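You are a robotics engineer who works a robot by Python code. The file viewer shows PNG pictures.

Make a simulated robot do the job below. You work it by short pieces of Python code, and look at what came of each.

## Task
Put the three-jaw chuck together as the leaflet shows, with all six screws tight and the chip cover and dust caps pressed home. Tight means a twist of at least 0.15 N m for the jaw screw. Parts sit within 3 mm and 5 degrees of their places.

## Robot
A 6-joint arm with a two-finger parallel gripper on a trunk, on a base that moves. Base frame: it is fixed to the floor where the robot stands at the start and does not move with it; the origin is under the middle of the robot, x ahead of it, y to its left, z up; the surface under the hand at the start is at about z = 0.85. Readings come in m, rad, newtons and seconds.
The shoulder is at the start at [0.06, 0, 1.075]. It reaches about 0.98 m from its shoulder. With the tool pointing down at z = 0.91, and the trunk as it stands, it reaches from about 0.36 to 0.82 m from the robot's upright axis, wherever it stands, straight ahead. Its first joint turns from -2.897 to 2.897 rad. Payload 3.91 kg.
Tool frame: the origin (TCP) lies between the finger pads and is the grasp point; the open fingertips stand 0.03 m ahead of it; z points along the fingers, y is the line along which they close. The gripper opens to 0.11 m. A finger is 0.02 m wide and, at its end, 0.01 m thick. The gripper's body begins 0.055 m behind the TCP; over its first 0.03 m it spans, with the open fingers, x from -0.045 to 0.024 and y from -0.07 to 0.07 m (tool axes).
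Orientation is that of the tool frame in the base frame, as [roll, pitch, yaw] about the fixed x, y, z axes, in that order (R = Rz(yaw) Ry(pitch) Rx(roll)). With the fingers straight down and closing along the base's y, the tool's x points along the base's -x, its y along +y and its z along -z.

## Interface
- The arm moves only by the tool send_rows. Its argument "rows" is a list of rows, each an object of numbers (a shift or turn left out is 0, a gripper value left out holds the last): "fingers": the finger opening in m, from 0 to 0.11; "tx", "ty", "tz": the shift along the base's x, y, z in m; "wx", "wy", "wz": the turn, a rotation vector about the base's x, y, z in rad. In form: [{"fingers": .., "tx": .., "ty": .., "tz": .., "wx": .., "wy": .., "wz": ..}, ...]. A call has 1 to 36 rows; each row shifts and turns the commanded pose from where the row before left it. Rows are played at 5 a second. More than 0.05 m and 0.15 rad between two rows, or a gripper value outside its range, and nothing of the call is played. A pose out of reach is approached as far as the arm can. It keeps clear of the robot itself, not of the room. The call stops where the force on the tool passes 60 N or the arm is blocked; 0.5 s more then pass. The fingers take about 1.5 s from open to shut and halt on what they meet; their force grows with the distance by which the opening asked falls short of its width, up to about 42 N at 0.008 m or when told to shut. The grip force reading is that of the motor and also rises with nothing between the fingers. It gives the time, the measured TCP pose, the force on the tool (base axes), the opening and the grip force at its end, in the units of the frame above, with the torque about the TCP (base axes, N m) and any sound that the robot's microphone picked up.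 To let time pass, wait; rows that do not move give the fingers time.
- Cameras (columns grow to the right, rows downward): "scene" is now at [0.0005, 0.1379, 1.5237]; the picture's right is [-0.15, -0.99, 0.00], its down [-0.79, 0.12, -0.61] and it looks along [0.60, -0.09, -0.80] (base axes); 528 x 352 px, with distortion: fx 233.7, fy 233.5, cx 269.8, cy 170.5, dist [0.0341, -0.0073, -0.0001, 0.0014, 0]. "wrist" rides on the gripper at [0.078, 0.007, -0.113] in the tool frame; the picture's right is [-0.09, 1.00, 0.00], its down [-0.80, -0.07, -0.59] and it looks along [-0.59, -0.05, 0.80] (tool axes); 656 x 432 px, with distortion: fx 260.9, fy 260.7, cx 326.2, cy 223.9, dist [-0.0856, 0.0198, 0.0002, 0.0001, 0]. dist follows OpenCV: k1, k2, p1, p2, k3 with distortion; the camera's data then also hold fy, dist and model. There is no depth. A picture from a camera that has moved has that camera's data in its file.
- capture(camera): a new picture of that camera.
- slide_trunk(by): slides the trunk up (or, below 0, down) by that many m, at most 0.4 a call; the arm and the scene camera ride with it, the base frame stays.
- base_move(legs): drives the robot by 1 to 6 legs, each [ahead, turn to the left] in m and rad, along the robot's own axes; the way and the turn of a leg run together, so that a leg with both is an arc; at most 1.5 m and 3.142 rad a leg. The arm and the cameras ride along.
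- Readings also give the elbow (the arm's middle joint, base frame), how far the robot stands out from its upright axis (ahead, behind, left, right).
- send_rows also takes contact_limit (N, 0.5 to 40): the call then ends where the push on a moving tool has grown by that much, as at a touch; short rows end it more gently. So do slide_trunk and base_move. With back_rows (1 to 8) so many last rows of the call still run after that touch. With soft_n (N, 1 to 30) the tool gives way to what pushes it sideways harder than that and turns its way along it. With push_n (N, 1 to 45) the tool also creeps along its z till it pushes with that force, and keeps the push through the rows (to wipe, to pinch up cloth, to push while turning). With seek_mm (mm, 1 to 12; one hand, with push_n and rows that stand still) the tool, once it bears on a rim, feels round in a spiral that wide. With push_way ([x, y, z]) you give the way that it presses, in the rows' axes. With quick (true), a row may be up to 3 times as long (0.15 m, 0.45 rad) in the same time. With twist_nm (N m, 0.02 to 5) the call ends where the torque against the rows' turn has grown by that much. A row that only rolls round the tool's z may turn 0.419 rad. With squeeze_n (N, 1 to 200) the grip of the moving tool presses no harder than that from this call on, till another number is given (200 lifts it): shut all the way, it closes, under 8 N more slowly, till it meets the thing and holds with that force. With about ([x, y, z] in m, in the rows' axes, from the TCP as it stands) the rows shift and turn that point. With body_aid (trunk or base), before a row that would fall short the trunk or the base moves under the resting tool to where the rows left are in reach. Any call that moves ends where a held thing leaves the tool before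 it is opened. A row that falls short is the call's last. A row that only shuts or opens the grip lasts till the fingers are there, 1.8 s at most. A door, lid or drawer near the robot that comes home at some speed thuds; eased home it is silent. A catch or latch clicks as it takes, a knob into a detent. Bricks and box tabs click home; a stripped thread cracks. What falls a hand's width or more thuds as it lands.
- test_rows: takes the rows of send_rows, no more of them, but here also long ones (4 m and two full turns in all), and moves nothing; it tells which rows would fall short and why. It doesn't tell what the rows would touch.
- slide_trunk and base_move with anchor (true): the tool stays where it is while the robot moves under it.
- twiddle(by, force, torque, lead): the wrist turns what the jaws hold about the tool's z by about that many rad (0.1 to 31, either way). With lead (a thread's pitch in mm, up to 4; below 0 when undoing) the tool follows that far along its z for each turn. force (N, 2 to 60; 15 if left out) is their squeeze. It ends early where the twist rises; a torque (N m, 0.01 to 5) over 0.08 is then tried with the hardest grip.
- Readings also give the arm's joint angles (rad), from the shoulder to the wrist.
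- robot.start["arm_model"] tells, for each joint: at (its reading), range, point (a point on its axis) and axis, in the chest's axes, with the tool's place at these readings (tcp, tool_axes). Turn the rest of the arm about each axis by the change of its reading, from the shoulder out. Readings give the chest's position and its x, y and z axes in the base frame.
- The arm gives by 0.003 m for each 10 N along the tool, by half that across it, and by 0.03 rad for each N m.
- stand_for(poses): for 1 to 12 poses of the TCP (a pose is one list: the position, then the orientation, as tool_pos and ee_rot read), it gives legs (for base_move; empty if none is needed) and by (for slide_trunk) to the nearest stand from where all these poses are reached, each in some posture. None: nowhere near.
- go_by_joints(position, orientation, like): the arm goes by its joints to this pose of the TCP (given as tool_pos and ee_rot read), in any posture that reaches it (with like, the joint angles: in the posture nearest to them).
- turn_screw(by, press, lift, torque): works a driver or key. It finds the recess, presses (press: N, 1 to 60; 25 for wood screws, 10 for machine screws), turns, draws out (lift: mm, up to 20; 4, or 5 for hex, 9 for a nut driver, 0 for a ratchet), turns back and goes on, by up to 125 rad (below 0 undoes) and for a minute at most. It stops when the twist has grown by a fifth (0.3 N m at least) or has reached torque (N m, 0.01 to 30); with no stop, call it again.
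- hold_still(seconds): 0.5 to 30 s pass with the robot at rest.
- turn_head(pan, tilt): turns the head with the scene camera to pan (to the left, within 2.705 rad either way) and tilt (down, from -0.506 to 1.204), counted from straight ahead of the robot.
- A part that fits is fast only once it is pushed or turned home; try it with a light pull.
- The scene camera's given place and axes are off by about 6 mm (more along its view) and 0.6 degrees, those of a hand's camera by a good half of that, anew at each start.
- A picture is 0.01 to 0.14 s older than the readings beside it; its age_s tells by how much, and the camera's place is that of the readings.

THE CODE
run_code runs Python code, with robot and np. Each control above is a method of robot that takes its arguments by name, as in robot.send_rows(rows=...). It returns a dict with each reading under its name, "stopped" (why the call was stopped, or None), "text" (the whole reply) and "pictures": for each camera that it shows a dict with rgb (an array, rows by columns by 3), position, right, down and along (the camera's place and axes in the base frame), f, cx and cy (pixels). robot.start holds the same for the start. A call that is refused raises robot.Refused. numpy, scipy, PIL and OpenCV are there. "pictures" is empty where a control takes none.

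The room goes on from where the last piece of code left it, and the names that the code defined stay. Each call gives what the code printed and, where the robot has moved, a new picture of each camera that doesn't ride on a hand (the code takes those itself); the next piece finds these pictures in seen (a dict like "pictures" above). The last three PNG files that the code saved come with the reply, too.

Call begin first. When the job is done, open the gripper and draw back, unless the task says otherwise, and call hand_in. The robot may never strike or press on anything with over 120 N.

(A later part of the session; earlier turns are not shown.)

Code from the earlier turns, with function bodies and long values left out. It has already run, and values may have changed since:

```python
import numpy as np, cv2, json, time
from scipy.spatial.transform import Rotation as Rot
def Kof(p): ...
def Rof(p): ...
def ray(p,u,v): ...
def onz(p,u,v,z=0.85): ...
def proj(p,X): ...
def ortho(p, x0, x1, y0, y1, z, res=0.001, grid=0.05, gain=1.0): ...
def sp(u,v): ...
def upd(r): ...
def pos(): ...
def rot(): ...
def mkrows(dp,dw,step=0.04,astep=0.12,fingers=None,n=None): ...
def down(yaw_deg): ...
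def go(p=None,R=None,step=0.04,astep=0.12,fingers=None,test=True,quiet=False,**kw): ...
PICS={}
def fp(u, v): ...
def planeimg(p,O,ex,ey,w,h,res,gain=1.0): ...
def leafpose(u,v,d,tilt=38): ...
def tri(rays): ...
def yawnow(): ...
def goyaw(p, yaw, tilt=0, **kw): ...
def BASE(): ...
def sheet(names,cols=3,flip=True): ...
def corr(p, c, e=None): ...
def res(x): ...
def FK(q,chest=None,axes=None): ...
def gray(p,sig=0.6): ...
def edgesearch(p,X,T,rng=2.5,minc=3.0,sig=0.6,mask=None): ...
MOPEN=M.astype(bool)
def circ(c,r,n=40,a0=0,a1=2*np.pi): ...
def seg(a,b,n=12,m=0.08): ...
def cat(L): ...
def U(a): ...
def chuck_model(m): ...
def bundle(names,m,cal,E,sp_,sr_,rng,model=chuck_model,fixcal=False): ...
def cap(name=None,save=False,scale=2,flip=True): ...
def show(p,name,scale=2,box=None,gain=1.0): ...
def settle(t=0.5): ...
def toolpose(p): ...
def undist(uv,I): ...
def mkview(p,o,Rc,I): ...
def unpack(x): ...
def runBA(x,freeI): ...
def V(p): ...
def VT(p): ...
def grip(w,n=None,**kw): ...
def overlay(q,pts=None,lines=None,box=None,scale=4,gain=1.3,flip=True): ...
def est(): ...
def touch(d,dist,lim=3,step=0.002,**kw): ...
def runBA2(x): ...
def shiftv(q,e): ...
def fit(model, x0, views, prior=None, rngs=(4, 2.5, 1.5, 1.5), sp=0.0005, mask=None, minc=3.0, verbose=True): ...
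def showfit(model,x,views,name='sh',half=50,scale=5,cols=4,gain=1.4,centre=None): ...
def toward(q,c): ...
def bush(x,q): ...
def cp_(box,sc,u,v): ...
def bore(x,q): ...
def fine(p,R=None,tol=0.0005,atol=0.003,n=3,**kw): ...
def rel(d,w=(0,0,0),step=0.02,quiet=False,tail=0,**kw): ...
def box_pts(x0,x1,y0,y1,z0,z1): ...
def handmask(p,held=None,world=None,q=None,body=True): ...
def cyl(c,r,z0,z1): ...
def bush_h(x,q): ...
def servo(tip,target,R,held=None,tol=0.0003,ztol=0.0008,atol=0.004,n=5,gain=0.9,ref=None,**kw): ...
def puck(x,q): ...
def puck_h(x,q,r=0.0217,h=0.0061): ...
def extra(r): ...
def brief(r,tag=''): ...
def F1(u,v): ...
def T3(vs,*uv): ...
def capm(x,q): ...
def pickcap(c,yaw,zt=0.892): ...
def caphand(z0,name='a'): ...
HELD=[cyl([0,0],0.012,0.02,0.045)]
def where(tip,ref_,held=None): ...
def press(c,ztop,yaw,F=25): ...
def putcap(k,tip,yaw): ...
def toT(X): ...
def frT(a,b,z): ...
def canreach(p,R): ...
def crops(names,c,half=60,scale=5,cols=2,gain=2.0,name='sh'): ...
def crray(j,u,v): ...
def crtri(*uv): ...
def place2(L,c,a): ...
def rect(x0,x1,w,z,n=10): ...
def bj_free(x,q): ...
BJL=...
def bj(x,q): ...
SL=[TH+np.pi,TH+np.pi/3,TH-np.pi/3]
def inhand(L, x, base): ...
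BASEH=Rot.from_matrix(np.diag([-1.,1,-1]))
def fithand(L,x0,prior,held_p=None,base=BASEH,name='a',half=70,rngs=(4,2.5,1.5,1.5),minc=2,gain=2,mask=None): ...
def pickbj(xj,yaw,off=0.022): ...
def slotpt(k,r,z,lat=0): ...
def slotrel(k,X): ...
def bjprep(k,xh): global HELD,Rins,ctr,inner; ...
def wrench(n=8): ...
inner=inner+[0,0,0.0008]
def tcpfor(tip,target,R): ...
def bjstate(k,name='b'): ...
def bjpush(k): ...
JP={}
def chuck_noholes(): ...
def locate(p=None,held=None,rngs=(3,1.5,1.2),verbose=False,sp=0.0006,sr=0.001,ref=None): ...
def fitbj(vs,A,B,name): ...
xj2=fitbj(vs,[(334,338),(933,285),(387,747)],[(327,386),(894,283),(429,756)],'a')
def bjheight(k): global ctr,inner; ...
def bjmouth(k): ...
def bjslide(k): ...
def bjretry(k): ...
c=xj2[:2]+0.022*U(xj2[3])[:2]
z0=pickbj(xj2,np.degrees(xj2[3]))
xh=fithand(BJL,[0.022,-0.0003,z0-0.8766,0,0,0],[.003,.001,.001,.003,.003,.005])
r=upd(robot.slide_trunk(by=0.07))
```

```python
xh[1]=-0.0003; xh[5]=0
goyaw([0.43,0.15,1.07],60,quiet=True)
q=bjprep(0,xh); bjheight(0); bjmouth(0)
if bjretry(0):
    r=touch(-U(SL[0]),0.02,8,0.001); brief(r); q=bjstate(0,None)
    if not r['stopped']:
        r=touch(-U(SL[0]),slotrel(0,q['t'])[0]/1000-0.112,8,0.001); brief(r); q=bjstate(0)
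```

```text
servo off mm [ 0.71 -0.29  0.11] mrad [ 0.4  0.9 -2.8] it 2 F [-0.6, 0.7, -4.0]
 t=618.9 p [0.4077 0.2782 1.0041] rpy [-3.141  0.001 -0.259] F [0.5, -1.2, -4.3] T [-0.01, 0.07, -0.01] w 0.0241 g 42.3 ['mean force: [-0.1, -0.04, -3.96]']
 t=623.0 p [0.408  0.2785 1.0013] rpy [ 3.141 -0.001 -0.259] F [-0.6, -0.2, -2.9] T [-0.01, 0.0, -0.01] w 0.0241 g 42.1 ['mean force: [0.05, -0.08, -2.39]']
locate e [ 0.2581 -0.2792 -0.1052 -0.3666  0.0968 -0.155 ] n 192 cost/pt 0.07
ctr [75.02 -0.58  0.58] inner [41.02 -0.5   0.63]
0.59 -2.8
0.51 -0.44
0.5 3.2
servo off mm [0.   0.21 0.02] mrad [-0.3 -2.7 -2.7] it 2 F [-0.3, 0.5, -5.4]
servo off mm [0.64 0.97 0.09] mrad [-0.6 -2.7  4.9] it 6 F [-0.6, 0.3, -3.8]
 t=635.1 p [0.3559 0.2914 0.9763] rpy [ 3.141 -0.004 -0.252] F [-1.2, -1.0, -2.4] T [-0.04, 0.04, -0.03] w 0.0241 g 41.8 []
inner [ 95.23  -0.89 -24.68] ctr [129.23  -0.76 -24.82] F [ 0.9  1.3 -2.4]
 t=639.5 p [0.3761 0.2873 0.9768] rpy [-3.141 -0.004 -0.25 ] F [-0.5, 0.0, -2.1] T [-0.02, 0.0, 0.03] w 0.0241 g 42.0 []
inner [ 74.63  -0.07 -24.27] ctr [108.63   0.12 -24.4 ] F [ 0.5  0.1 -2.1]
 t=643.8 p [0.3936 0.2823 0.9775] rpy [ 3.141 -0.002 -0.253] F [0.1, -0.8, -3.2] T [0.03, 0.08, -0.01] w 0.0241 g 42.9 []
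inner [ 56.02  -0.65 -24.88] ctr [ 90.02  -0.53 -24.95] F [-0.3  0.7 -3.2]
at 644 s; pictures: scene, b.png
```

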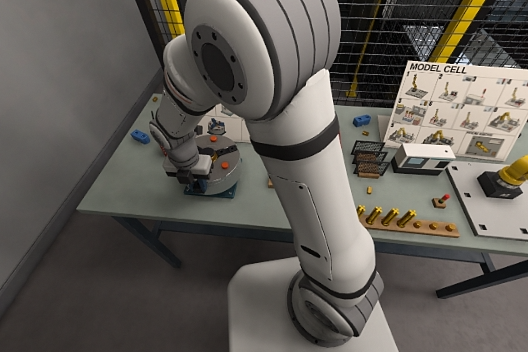

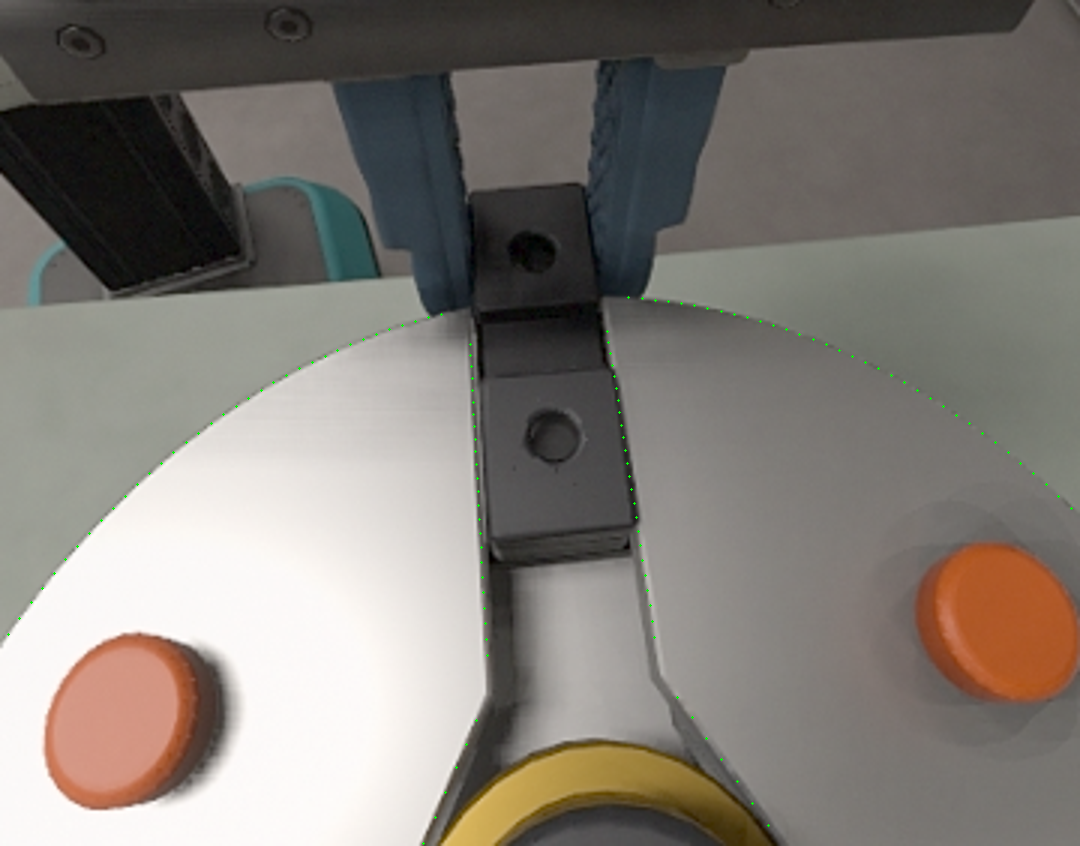

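```python
JP[0]=bjpush(0)
goyaw([0.43,0.1,1.08],40,quiet=True)
KA=np.array([0.362,-0.263,0.856])
for i,(P,y,tl) in enumerate([((0.37,-0.25,1.0),-30,0),((0.36,-0.25,0.99),60,0),((0.38,-0.22,0.99),-110,15)]):
    goyaw(P,y,tl,quiet=True); settle(); cap('Y%d'%i)
crops(['Y0','Y1','Y2'],KA,half=30,scale=10,cols=3,gain=1.2)
```

```text
t=645.0 p [0.3952 0.2834 0.9781] rpy [-3.135 -0.002 -0.252] F [-0.2, -0.1, 0.7] T [-0.02, -0.01, 0.05] w 0.0399 g 0.1 ['mean force: [-0.15, -0.68, -1.12]']
servo off mm [-0.2   0.31  0.72] mrad [-0.9 -3.2  2.2] it 2 F [-0.6, 0.0, -0.5]
 t=653.2 p [0.3907 0.2816 0.9825] rpy [-3.141 -0.002 -0.253] F [-1.6, -0.2, 0.8] T [0.0, 0.07, 0.0] w 0.0 g 32.8 []
[106.21   1.57  -8.62]
servo off mm [ 0.27 -0.5  -0.11] mrad [-2.4 -1.   2.9] it 1 F [-0.6, 0.1, -0.2]
 t=657.8 p [0.4014 0.28   0.9806] rpy [ 3.14   0.004 -0.251] F [-2.8, 0.3, 1.0] T [0.02, 0.06, -0.01] w 0.0 g 32.6 ["stopped in row 18: the force on the tool changed by as much as was asked; the commanded pose now lies on the row's line, as far along as the tool got"]
[95.22  0.23 -9.83]
locate e [-0.0146 -0.1403 -0.1989 -1.0428  0.1269 -0.9035] n 294 cost/pt 0.10
fit [0.4426 0.268  0.9602 2.8841] n [85] cost/pt 0.27
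jaw [62.71  0.67  0.2 ] -0.057056693392888005
at 679 s; pictures: scene, b.png, sh.png
```

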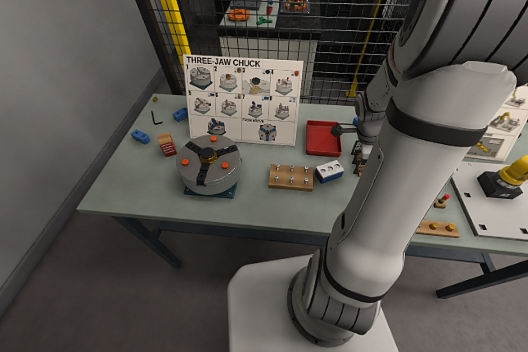

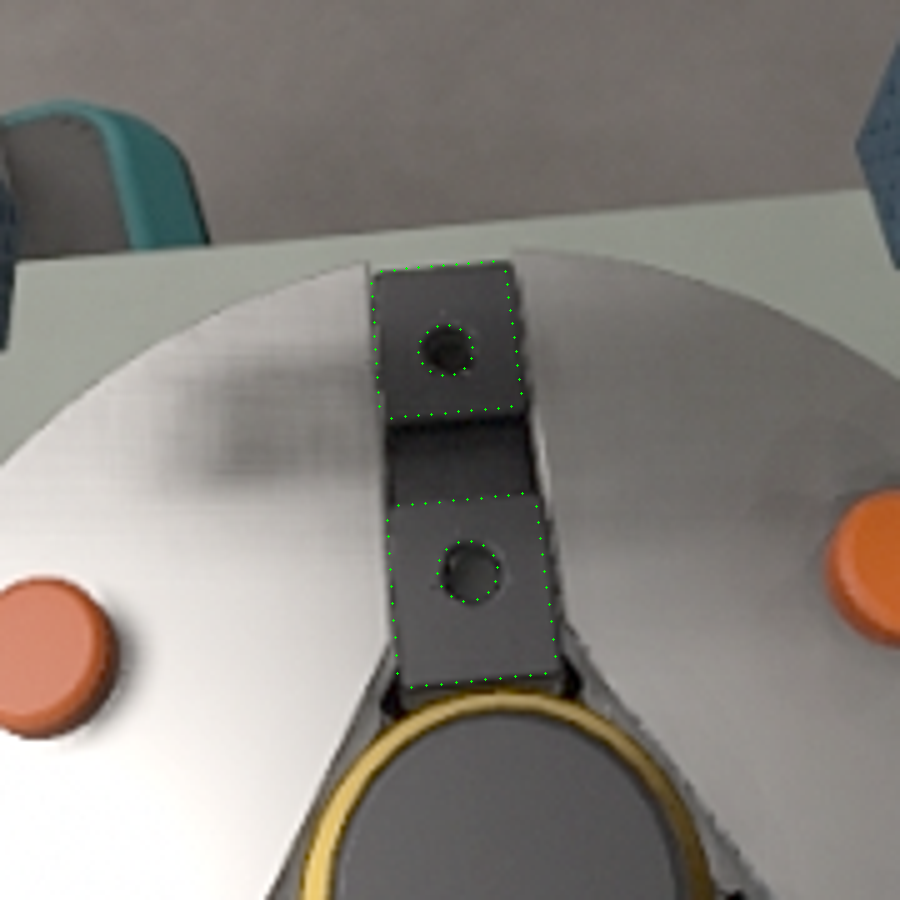

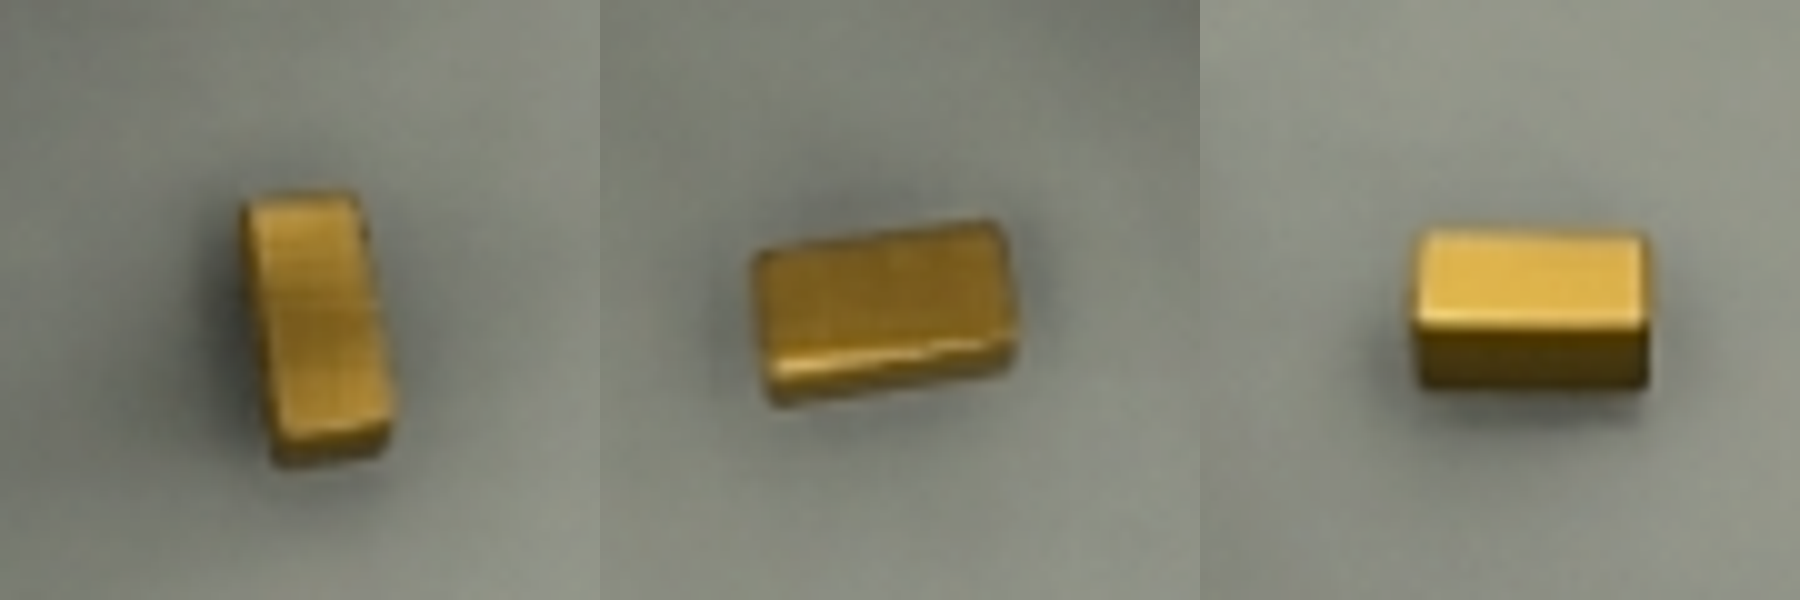

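```python
def prism_edges(P,cam,allvis=False):
    # P: n x 2 outline (anticlockwise), z from 0 (top) to -h; cam in the part's frame. returns list of vertex index pairs (top i, bottom n+i)
    n=len(P); vis=[]
    for i in range(n):
        a,b=P[i],P[(i+1)%n]; nr=np.array([b[1]-a[1],a[0]-b[0]]); nr/=np.linalg.norm(nr); vis.append((cam[:2]-a)@nr>0.0)
    E=[]
    for i in range(n):
        j=(i+1)%n
        if vis[i]: 
            E.append((n+i,n+j))
            if allvis: E.append((i,j))
        else: E.append((i,j))
        if vis[i]!=vis[i-1]: E.append((i,n+i))
    return E
def prism_pts(P,h,E,dens=0.0015,counts=None):
    Vx=np.vstack([np.c_[P,np.zeros(len(P))],np.c_[P,np.full(len(P),-h)]])
    return [seg(Vx[a],Vx[b],n,0.15) for (a,b),n in zip(E,counts)]
def mkprism(outl,x0,views,allvis=False,posefn=None):
    # outl(x) -> (P,h,centre,Rotation)
    cache={}
    P,h,c,R=outl(np.array(x0,float))
    for q in views:
        E=prism_edges(P,R.inv().apply(q['position']-c),allvis); Vx=np.vstack([np.c_[P,np.zeros(len(P))],np.c_[P,np.full(len(P),-h)]])
        cache[id(q['rgb'])]=(E,[int(np.clip(np.linalg.norm(np.diff(proj(q,R.apply(Vx[[a,b]])+c),axis=0))/2.0,1,20)) for a,b in E])
    def model(x,q):
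        P,h,c,R=outl(x); E,cn=cache[id(q['rgb'])]; X,T=cat(prism_pts(P,h,E,counts=cn)); return R.apply(X)+c,R.apply(T)
    return model
def rectP(l,w): return np.array([[l,w],[-l,w],[-l,-w],[l,-w]])
def key_free(x): return rectP(x[4],x[5]),x[6],x[:3],Rot.from_euler('z',x[3])
a_=crtri((302,200),(1003,280),(1418,272)); b_=crtri((335,428),(765,310),(1650,277))
vs=[V(PICS['Y%d'%i]) for i in range(3)]; c=(a_+b_)/2; x0=[c[0],c[1],c[2],np.arctan2(*(a_-b_)[1::-1]),0.012,0.006,c[2]-0.85]
md=mkprism(key_free,x0,vs); xka,vv=fit(md,x0,vs,prior=[.01,.01,.002,.1,.003,.003,.003]); showfit(md,xka,vv,'sh',half=25,scale=10,gain=1.2); print(np.degrees(xka[3]))
```

```text
[ 0.3698 -0.2672  0.8621] [0.5 0.5 0.3]
[ 0.3498 -0.2563  0.8622] [0.4 0.1 0.4]
fit [ 0.36   -0.2616  0.8624 -0.4909  0.0116  0.0051  0.0124] n [37, 32, 38] cost/pt 0.16
-28.126542777477354
at 679 s; pictures: sh.png
```

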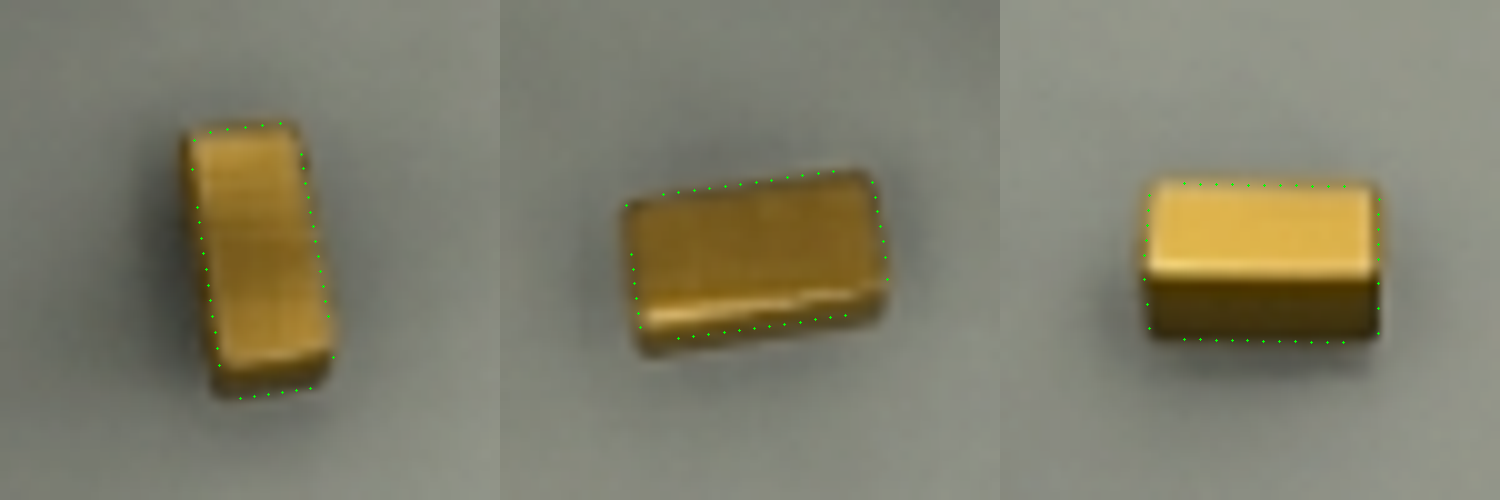

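```python
vs_=[V(PICS[n_]) for n_ in ('R5','R6')]
print('panel',T3(vs_,(1647,699),(156,1194)),T3(vs_,(1743,690),(276,1187)))
KEYD=[0.0118,0.0056,0.012]
def key_w(x): return rectP(KEYD[0],KEYD[1]),KEYD[2],x[:3],Rot.from_euler('z',x[3])
KB=BASEH*Rot.from_euler('z',np.pi/2)
def key_h(x): return rectP(KEYD[0],KEYD[1]),KEYD[2],x[:3],Rot.from_rotvec(x[3:6])*KB
def keyhand(x0,prior,name='a',p=None):
    p=cap() if p is None else p; qt=VT(p); md=mkprism(key_h,x0,[qt],allvis=True)
    xh,_=fit(md,x0,[qt],prior=prior,sp=1e-6,mask=handmask(p),rngs=(3,2,1.5,1.5)); showfit(md,xh,[qt],name,half=35,scale=10,gain=1.3); return xh
def pickkey(xk,yaw):
    goyaw([xk[0],xk[1],0.98],yaw,quiet=True,fingers=0.04); go([xk[0],xk[1],0.905],down(yaw),quiet=True,contact_limit=5)
    fine([xk[0],xk[1],0.886],down(yaw),n=2,tol=0.0008,atol=0.006)
    r=grip(0.0,2); brief(r); t,Rm=est(); tb=Rm.T@(np.array([xk[0],xk[1],0.862])-t); print('table-based',tb)
    rel([0,0,0.02],step=0.005,quiet=True); return tb
```

```text
panel (array([ 0.4404, -0.2363,  0.9236]), np.float64(0.3)) (array([ 0.4184, -0.3437,  0.9042]), np.float64(2.2))
at 679 s; pictures: none, as the robot has not moved
```

```python
tb=pickkey(xka,62)
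xh=keyhand([tb[0],-0.0003,tb[2],0,0,0],[.002,.001,.0005,.01,.02,.01])
```

```text
fine err mm [ 0.349  -1.0784  0.2494] mrad [-4.3101 -2.622   2.9805] it 2
 t=690.1 p [ 0.3608 -0.2626  0.8863] rpy [-3.138 -0.003 -2.056] F [0.5, 0.0, 0.8] T [0.01, -0.02, -0.02] w 0.0229 g 42.1 ['mean force: [0.04, 0.07, 0.36]']
table-based [-0.0007  0.001   0.024 ]
fit [-0.001  -0.0003  0.0242 -0.001   0.0326  0.002 ] n [53] cost/pt 0.22
at 691 s; pictures: scene, a.png
```

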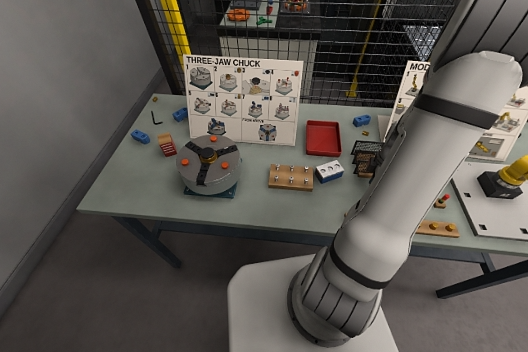

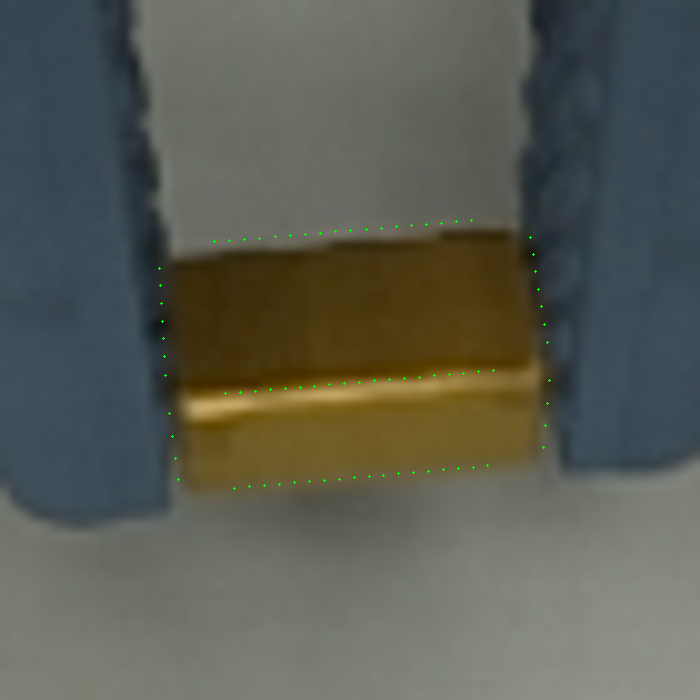

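```python
def putkey(k,xk,zb,lat=0.0,r0=0.0622):
    global HELD
    yaw=np.degrees(SL[k]); R=down(yaw); tip=np.array([xk,-0.0003,zb]); HELD=[box_pts(xk-0.007,xk+0.007,-0.013,0.013,zb-0.013,zb+0.001)]
    goyaw(slotpt(k,r0,1.06),yaw,quiet=True); go(slotpt(k,r0,1.005),R,quiet=True)
    for t_ in range(4):
        q=servo(tip,slotpt(k,r0,0.9622,lat),R,HELD,tol=0.0004,ztol=0.0006,n=8,atol=0.006,gain=0.75)
        if t_==0: overlay(q,box=(250,190,410,310),scale=6,gain=1.6).save('a.png')
        r=touch([0,0,-1],0.011,4,0.0005); brief(r)
        q=locate(held=HELD); d=slotrel(k,q['t']+q['Rt']@tip); print('key bottom',d)
        overlay(q,box=(250,190,410,310),scale=6,gain=1.6).save('b.png')
        if d[2]<-3: return True
        rel([0,0,0.003],quiet=True)
    return False
go([0.37,-0.25,1.06],quiet=True); goyaw([0.43,0.1,1.07],100,quiet=True)
ok=putkey(0,-0.0006,0.036,lat=0.0002); print(ok)
```

```text
servo off mm [-0.01 -0.3   0.32] mrad [2.  1.1 3.1] it 4 F [0.0, 1.0, -0.1]
 t=703.2 p [0.4446 0.2691 0.9948] rpy [-3.14   0.002 -0.256] F [1.0, 0.5, -1.3] T [-0.02, -0.02, -0.01] w 0.0229 g 42.0 ["stopped in row 12: the force on the tool changed by as much as was asked; the commanded pose now lies on the row's line, as far along as the tool got"]
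key bottom [61.88  0.35 -1.59]
servo off mm [0.11 0.12 0.23] mrad [1.4 1.9 3.2] it 4 F [0.4, 0.2, -0.3]
 t=709.8 p [0.4443 0.2689 0.9924] rpy [-3.14   0.002 -0.256] F [-1.2, -0.3, 1.4] T [0.01, 0.03, 0.01] w 0.0229 g 42.2 ["stopped in row 15: the force on the tool changed by as much as was asked; the commanded pose now lies on the row's line, as far along as the tool got"]
key bottom [62.09 -0.44 -2.72]
servo off mm [ 0.29 -0.24  0.15] mrad [2.1 0.9 2.9] it 2 F [-1.2, 0.5, -1.0]
 t=714.9 p [0.4441 0.2695 0.9931] rpy [-3.14   0.002 -0.256] F [-0.5, 0.2, 0.2] T [0.03, 0.01, 0.02] w 0.0229 g 42.3 ["stopped in row 14: the force on the tool changed by as much as was asked; the commanded pose now lies on the row's line, as far along as the tool got"]
key bottom [61.52  0.09 -2.71]
servo off mm [0.11 0.09 0.14] mrad [1.4 0.5 2.9] it 2 F [0.4, -0.4, -0.6]
 t=719.4 p [0.4436 0.2683 0.9934] rpy [-3.14   0.002 -0.256] F [0.1, -0.8, -0.4] T [0.01, -0.01, 0.05] w 0.0229 g 41.8 ["stopped in row 13: the force on the tool changed by as much as was asked; the commanded pose now lies on the row's line, as far along as the tool got"]
key bottom [62.52  0.28 -2.7 ]
False
at 720 s; pictures: scene, a.png, b.png
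```

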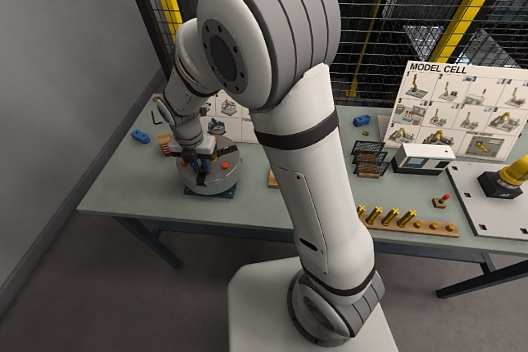

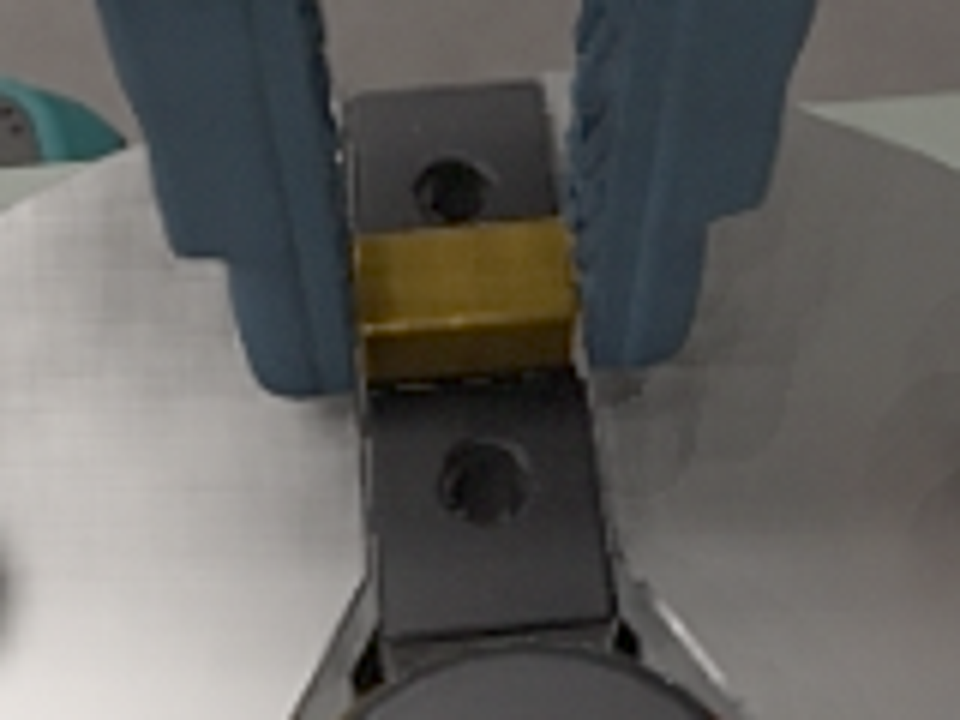

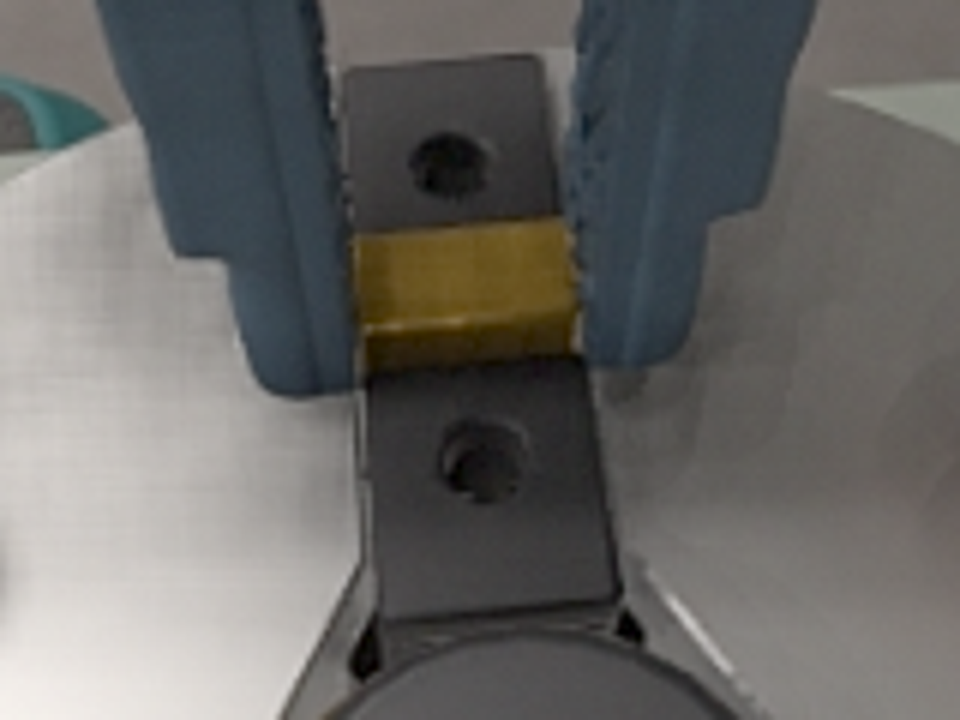

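```python
tip=np.array([-0.0006,-0.0003,0.036])
r=touch([0,0,-1],0.008,5,0.0005); brief(r); q=locate(held=HELD); print(slotrel(0,q['t']+q['Rt']@tip))
r=grip(0.034); brief(r); rel([0,0,0.016],quiet=True); grip(0.0)
def probe(k,r_,z,lat=0,yaw=None,F=3):
    yaw=np.degrees(SL[k]) if yaw is None else yaw
    servo([0,0,0.03],slotpt(k,r_,z+0.004,lat),down(yaw),tol=0.0012,ztol=0.002,n=2,atol=0.006)
    r=touch([0,0,-1],0.012,F,0.0005); q=locate(); d=slotrel(k,q['t']+q['Rt']@[0,0,0.03]); print('probe',d,r['contact_force'],r['stopped'] is not None)
    rel([0,0,0.012],quiet=True); return d
probe(0,0.0622,0.969,F=5); probe(0,0.086,0.964)
rel([0,0,0.03],quiet=True); grip(0.11); go(slotpt(0,0.06,1.035),quiet=True); p=cap('k0'); show(p,'a',6,(230,210,430,360),1.6)
```

```text
t=723.1 p [0.4442 0.2693 0.9934] rpy [-3.14   0.002 -0.256] F [0.6, 0.7, 0.0] T [-0.04, -0.04, 0.01] w 0.0229 g 41.6 ["stopped in row 13: the force on the tool changed by as much as was asked; the commanded pose now lies on the row's line, as far along as the tool got"]
[62.55 -0.24 -2.7 ]
 t=724.0 p [0.4443 0.2694 0.9932] rpy [-3.14   0.002 -0.256] F [-0.1, -0.8, -0.2] T [0.0, -0.03, 0.03] w 0.0339 g 0.0 ['mean force: [-0.16, -0.16, 0.05]']
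servo off mm [-0.09 -0.52  0.58] mrad [1.7 1.8 2.3] it 1 F [0.4, -0.1, -0.2]
probe [61.62  0.07  8.92] [0.5, 0.0, 1.5] True
servo off mm [0.57 0.7  0.42] mrad [1.3 0.6 2.5] it 1 F [0.1, 0.3, 0.7]
probe [85.81 -0.82  2.94] [-0.5, 1.0, 0.5] True
at 740 s; pictures: scene, a.png
```

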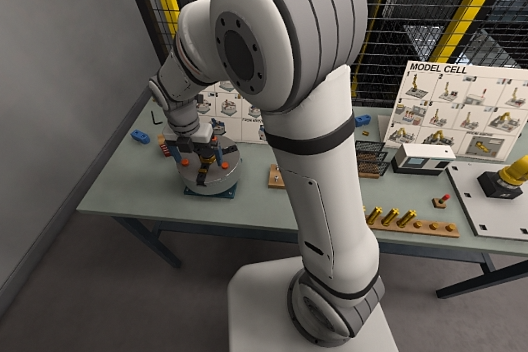

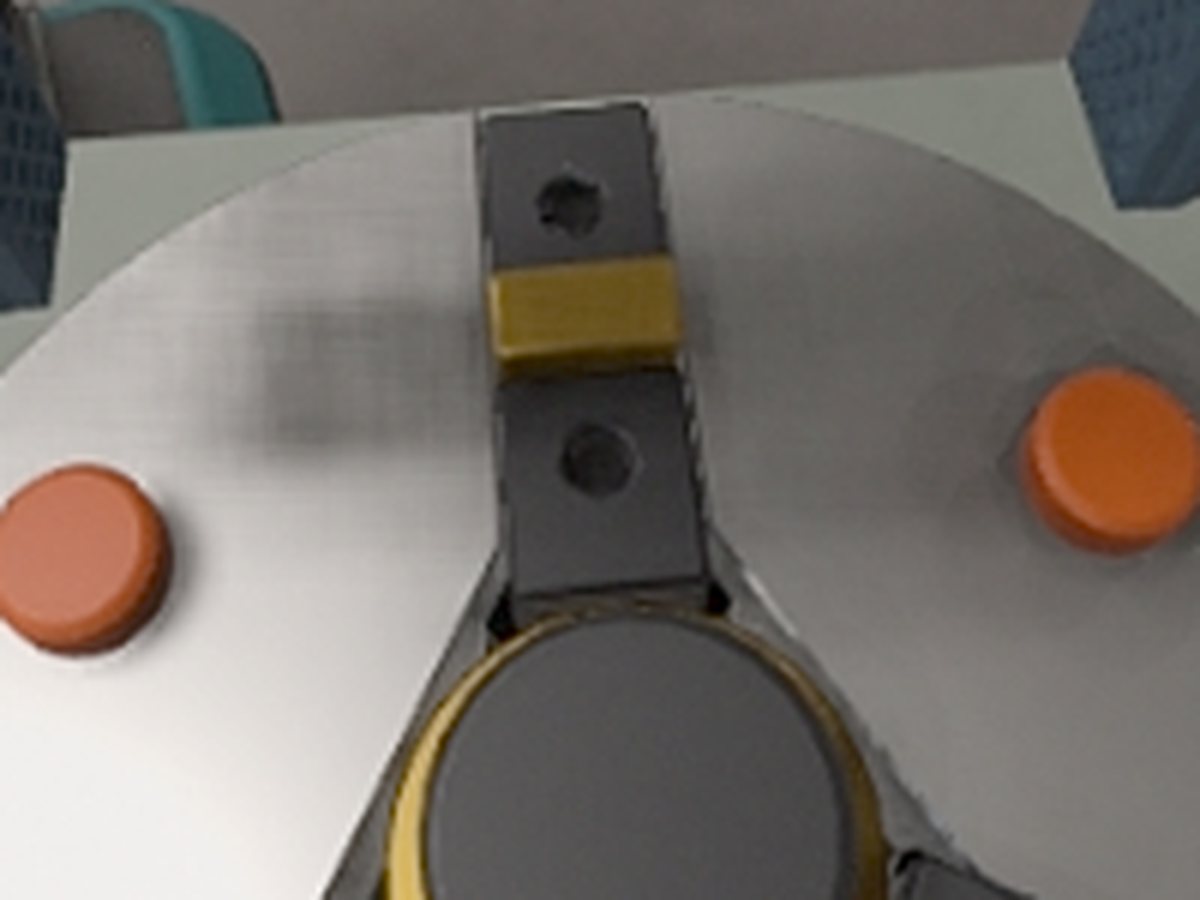

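```python
qt=VT(PICS['a'])
for nm,uv in [('grey top L',(128,40)),('grey bot L',(250,250)),('grey top R',(1135,20)),('grey bot R',(1030,205)),('bar L',(260,275)),('bar L low',(318,365)),('bar R low',(985,320))]:
    o,d=ray(qt,*fp(*uv)); print(nm,o+d*(0.024-o[0])/d[0])
vs=[V(PICS['E%d'%i]) for i in range(3)]
crops(['E0','E1','E2'],[0.66,-0.36,0.86],half=65,scale=5,cols=3,gain=1.4)
goyaw([0.5,0.05,1.1],30,quiet=True); goyaw([0.62,-0.22,1.08],-60,quiet=True)
goyaw([0.65,-0.28,1.0],-104,quiet=True); settle(); cap('E4',True)
```

```text
grey top L [ 0.024   0.0491 -0.1025]
grey bot L [ 0.024   0.0517 -0.0798]
grey top R [ 0.024  -0.0501 -0.1011]
grey bot R [ 0.024  -0.0506 -0.0794]
bar L [ 0.024   0.0527 -0.076 ]
bar L low [ 0.024   0.0539 -0.0585]
bar R low [ 0.024  -0.0552 -0.0575]
at 749 s; pictures: scene, sh.png, E4.png
```

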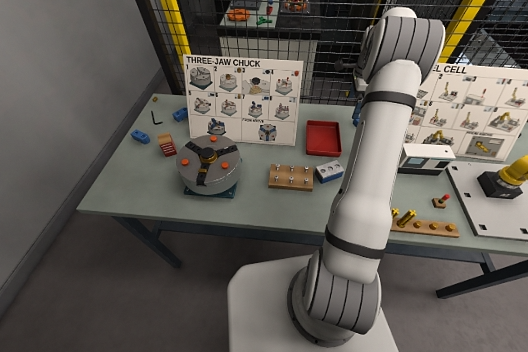

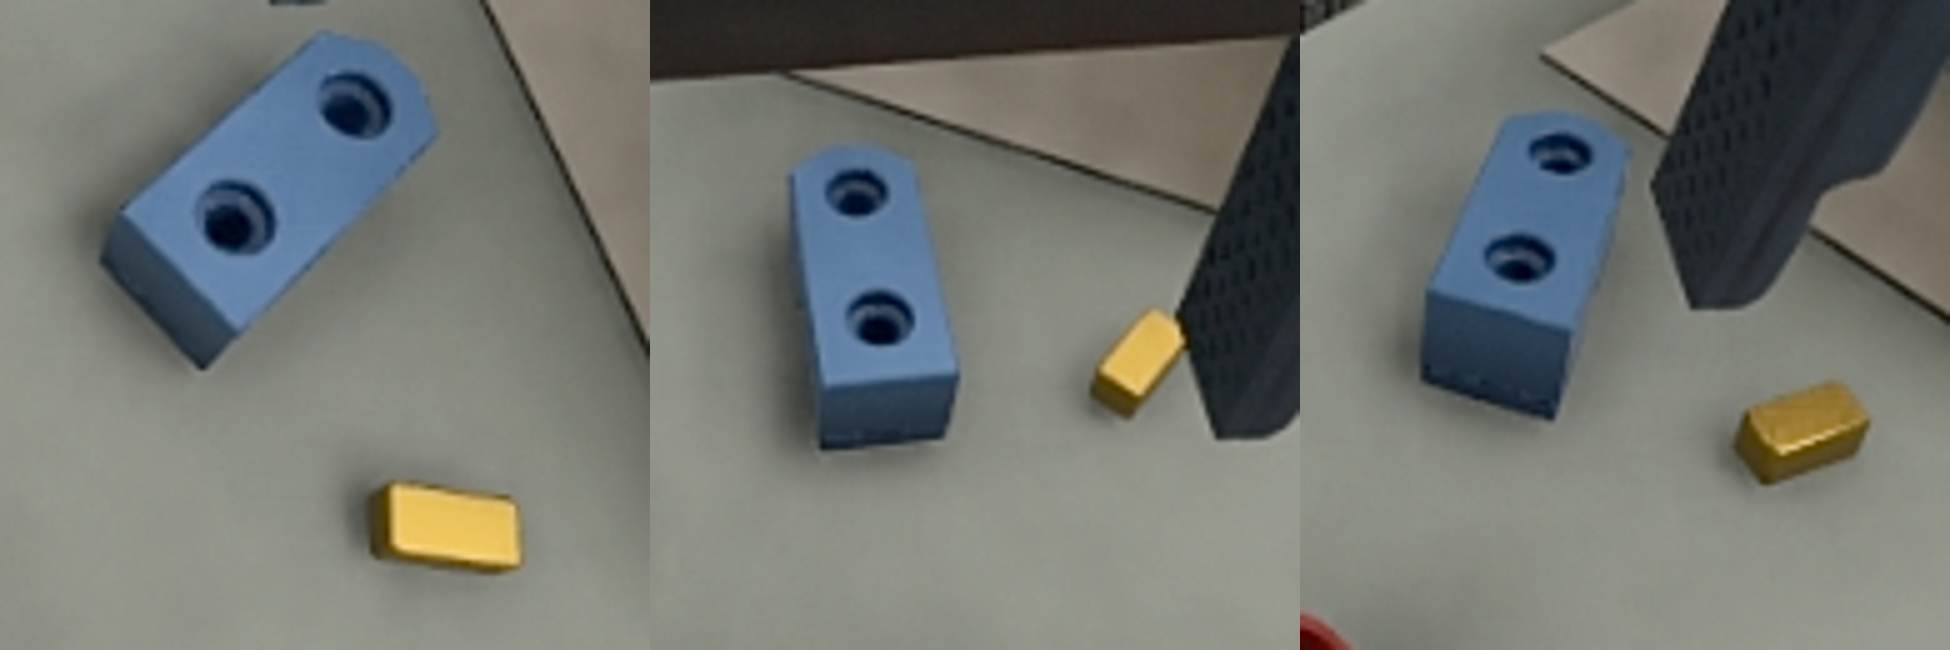

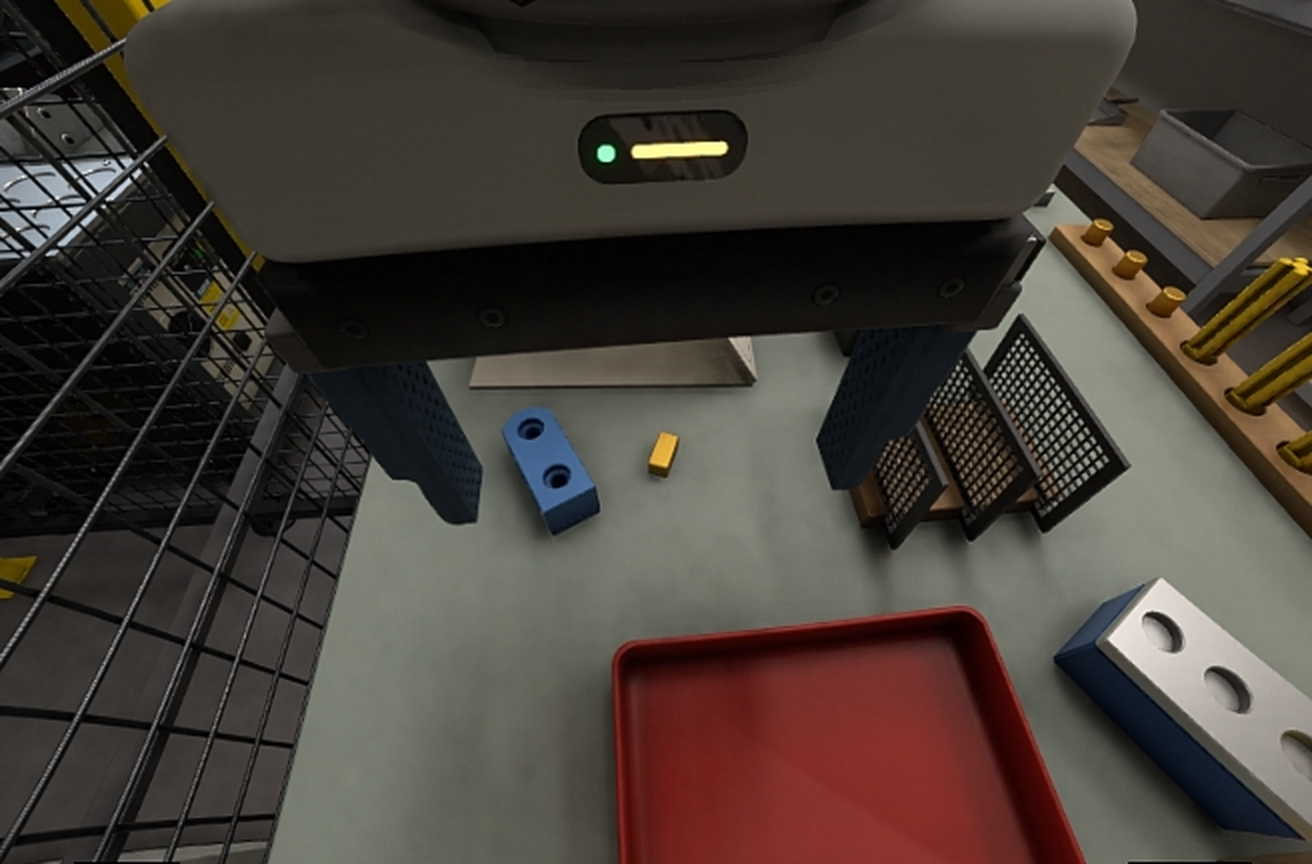

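```python
a_=crtri((393,517),(1115,385),(1760,430)); b_=crtri((516,530),(1170,325),(1853,400))
vs=[V(PICS[n_]) for n_ in ('E0','E1','E2','E4')]; c=(a_+b_)/2; x0=[c[0],c[1],0.862,np.arctan2(*(a_-b_)[1::-1])]
md=mkprism(key_w,x0,vs); xkb,vv=fit(md,x0,vs,prior=[.01,.01,.0003,.1],mask=MOPEN,sp=0.001); showfit(md,xkb,vv,'a',half=25,scale=8,gain=1.2); print(np.degrees(xkb[3]),toT(xkb[:3]))
hn=crtri((355,104),(856,192),(1559,153)); ho=crtri((235,217),(880,318),(1519,257))
def tjP(l1,l2,w,cx,cy): return np.array([[l1,w-cy],[l1-cx,w],[-l2,w],[-l2,-w],[l1-cx,-w],[l1,-w+cy]])
def tj_free(x): return tjP(*x[4:9]),x[9],x[:3],Rot.from_euler('z',x[3])
c=(hn+ho)/2; x0=[c[0],c[1],c[2],np.arctan2(*(hn-ho)[1::-1]),0.034,0.034,0.015,0.007,0.009,c[2]-0.85,0.018,0.0072]
md0=mkprism(tj_free,x0,vs,allvis=True)
def md(x,q):
    X,T=md0(x,q); X2,T2=place2([circ([x[10],0,0],x[11],16),circ([-x[10],0,0],x[11],16)],x[:3],x[3]); return np.vstack([X,X2]),np.vstack([T,T2])
xt,vv=fit(md,x0,vs,prior=[.01,.01,.003,.1]+[.003]*8,mask=MOPEN,sp=0.001); showfit(md,xt,vv,'sh',half=45,scale=6,gain=1.4,cols=2); print(np.degrees(xt[3]),toT(xt[:3]))
v4=vs[3]; print('leaflet foot',toT(onz(v4,*fp(470,387),0.852)),toT(onz(v4,*fp(755,387),0.852)))
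```

```text
[ 0.6277 -0.348   0.8602] [0.1 1.1 1.1]
[ 0.6141 -0.3658  0.8602] [0.7 1.1 1. ]
fit [ 0.6207 -0.3567  0.8618  0.9148] n [39, 16, 36, 21] cost/pt 0.11
52.41177683796392 [ 0.6909 -0.1875  0.8618]
[ 0.6904 -0.3842  0.8788] [0.4 0.4 0.7]
[ 0.6834 -0.3487  0.879 ] [0.5 0.4 0.8]
fit [ 0.6869 -0.3668  0.8789 -1.3805  0.0328  0.034   0.0146  0.0069  0.0096  0.0291  0.0179  0.0072] n [150, 124, 134, 145] cost/pt 0.11
-79.0974154060803 [ 0.7575 -0.1806  0.8789]
leaflet foot [ 0.8153 -0.2554  0.852 ] [ 0.625 -0.238  0.852]
at 749 s; pictures: a.png, sh.png
```

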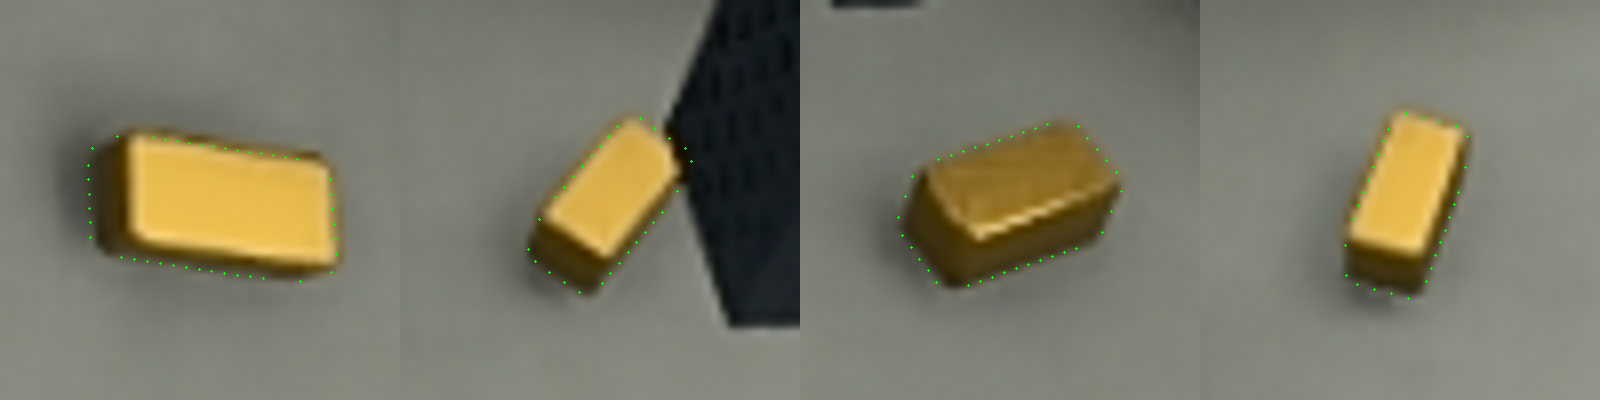

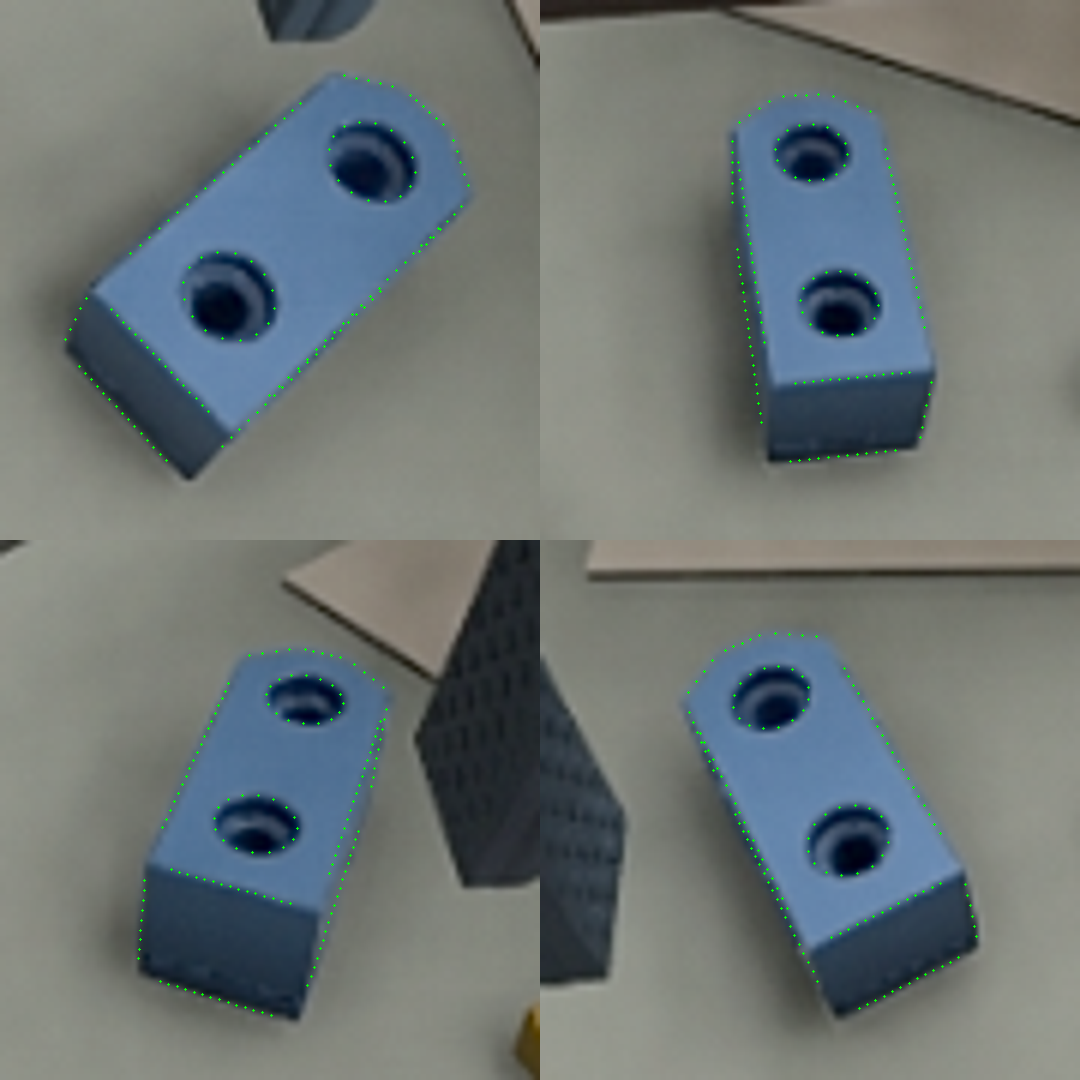

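```python
def tilted(yaw,tilt): return Rot.from_euler('z',np.radians(yaw))*Rot.from_euler('y',-np.radians(tilt))*down(0)
ya=np.degrees(xkb[3])-180; Rk=tilted(ya,22); ft=np.array([0,0,0.03])
Pk=tcpfor(ft,[xkb[0],xkb[1],0.8562],Rk)
def bodypts(p,R):
    B=np.vstack([box_pts(-0.045,0.024,-0.06,0.06,-0.085,-0.055),box_pts(-0.05,0.05,-0.06,0.06,-0.25,-0.1)]); return np.array([toT(p+R.apply(b)) for b in B])
print(bodypts(Pk,Rk)[:,1].min())
grip(0.03); go(Pk-0.08*Rk.apply([0,0,1]),Rk,quiet=True)
go(Pk-0.02*Rk.apply([0,0,1]),Rk,quiet=True,contact_limit=4); show(cap(),'a',4,(200,170,460,330),1.4)
r=go(Pk,Rk,contact_limit=4,step=0.002); show(cap(),'b',4,(200,170,460,330),1.4)
```

```text
-0.21999339103618287
 t=757.5 p [ 0.6277 -0.3482  0.8844] rpy [3.141 0.391 0.924] F [0.5, -0.2, -0.6] T [-0.05, -0.02, -0.02] w 0.0299 g 0.0 []
at 758 s; pictures: scene, a.png, b.png
```

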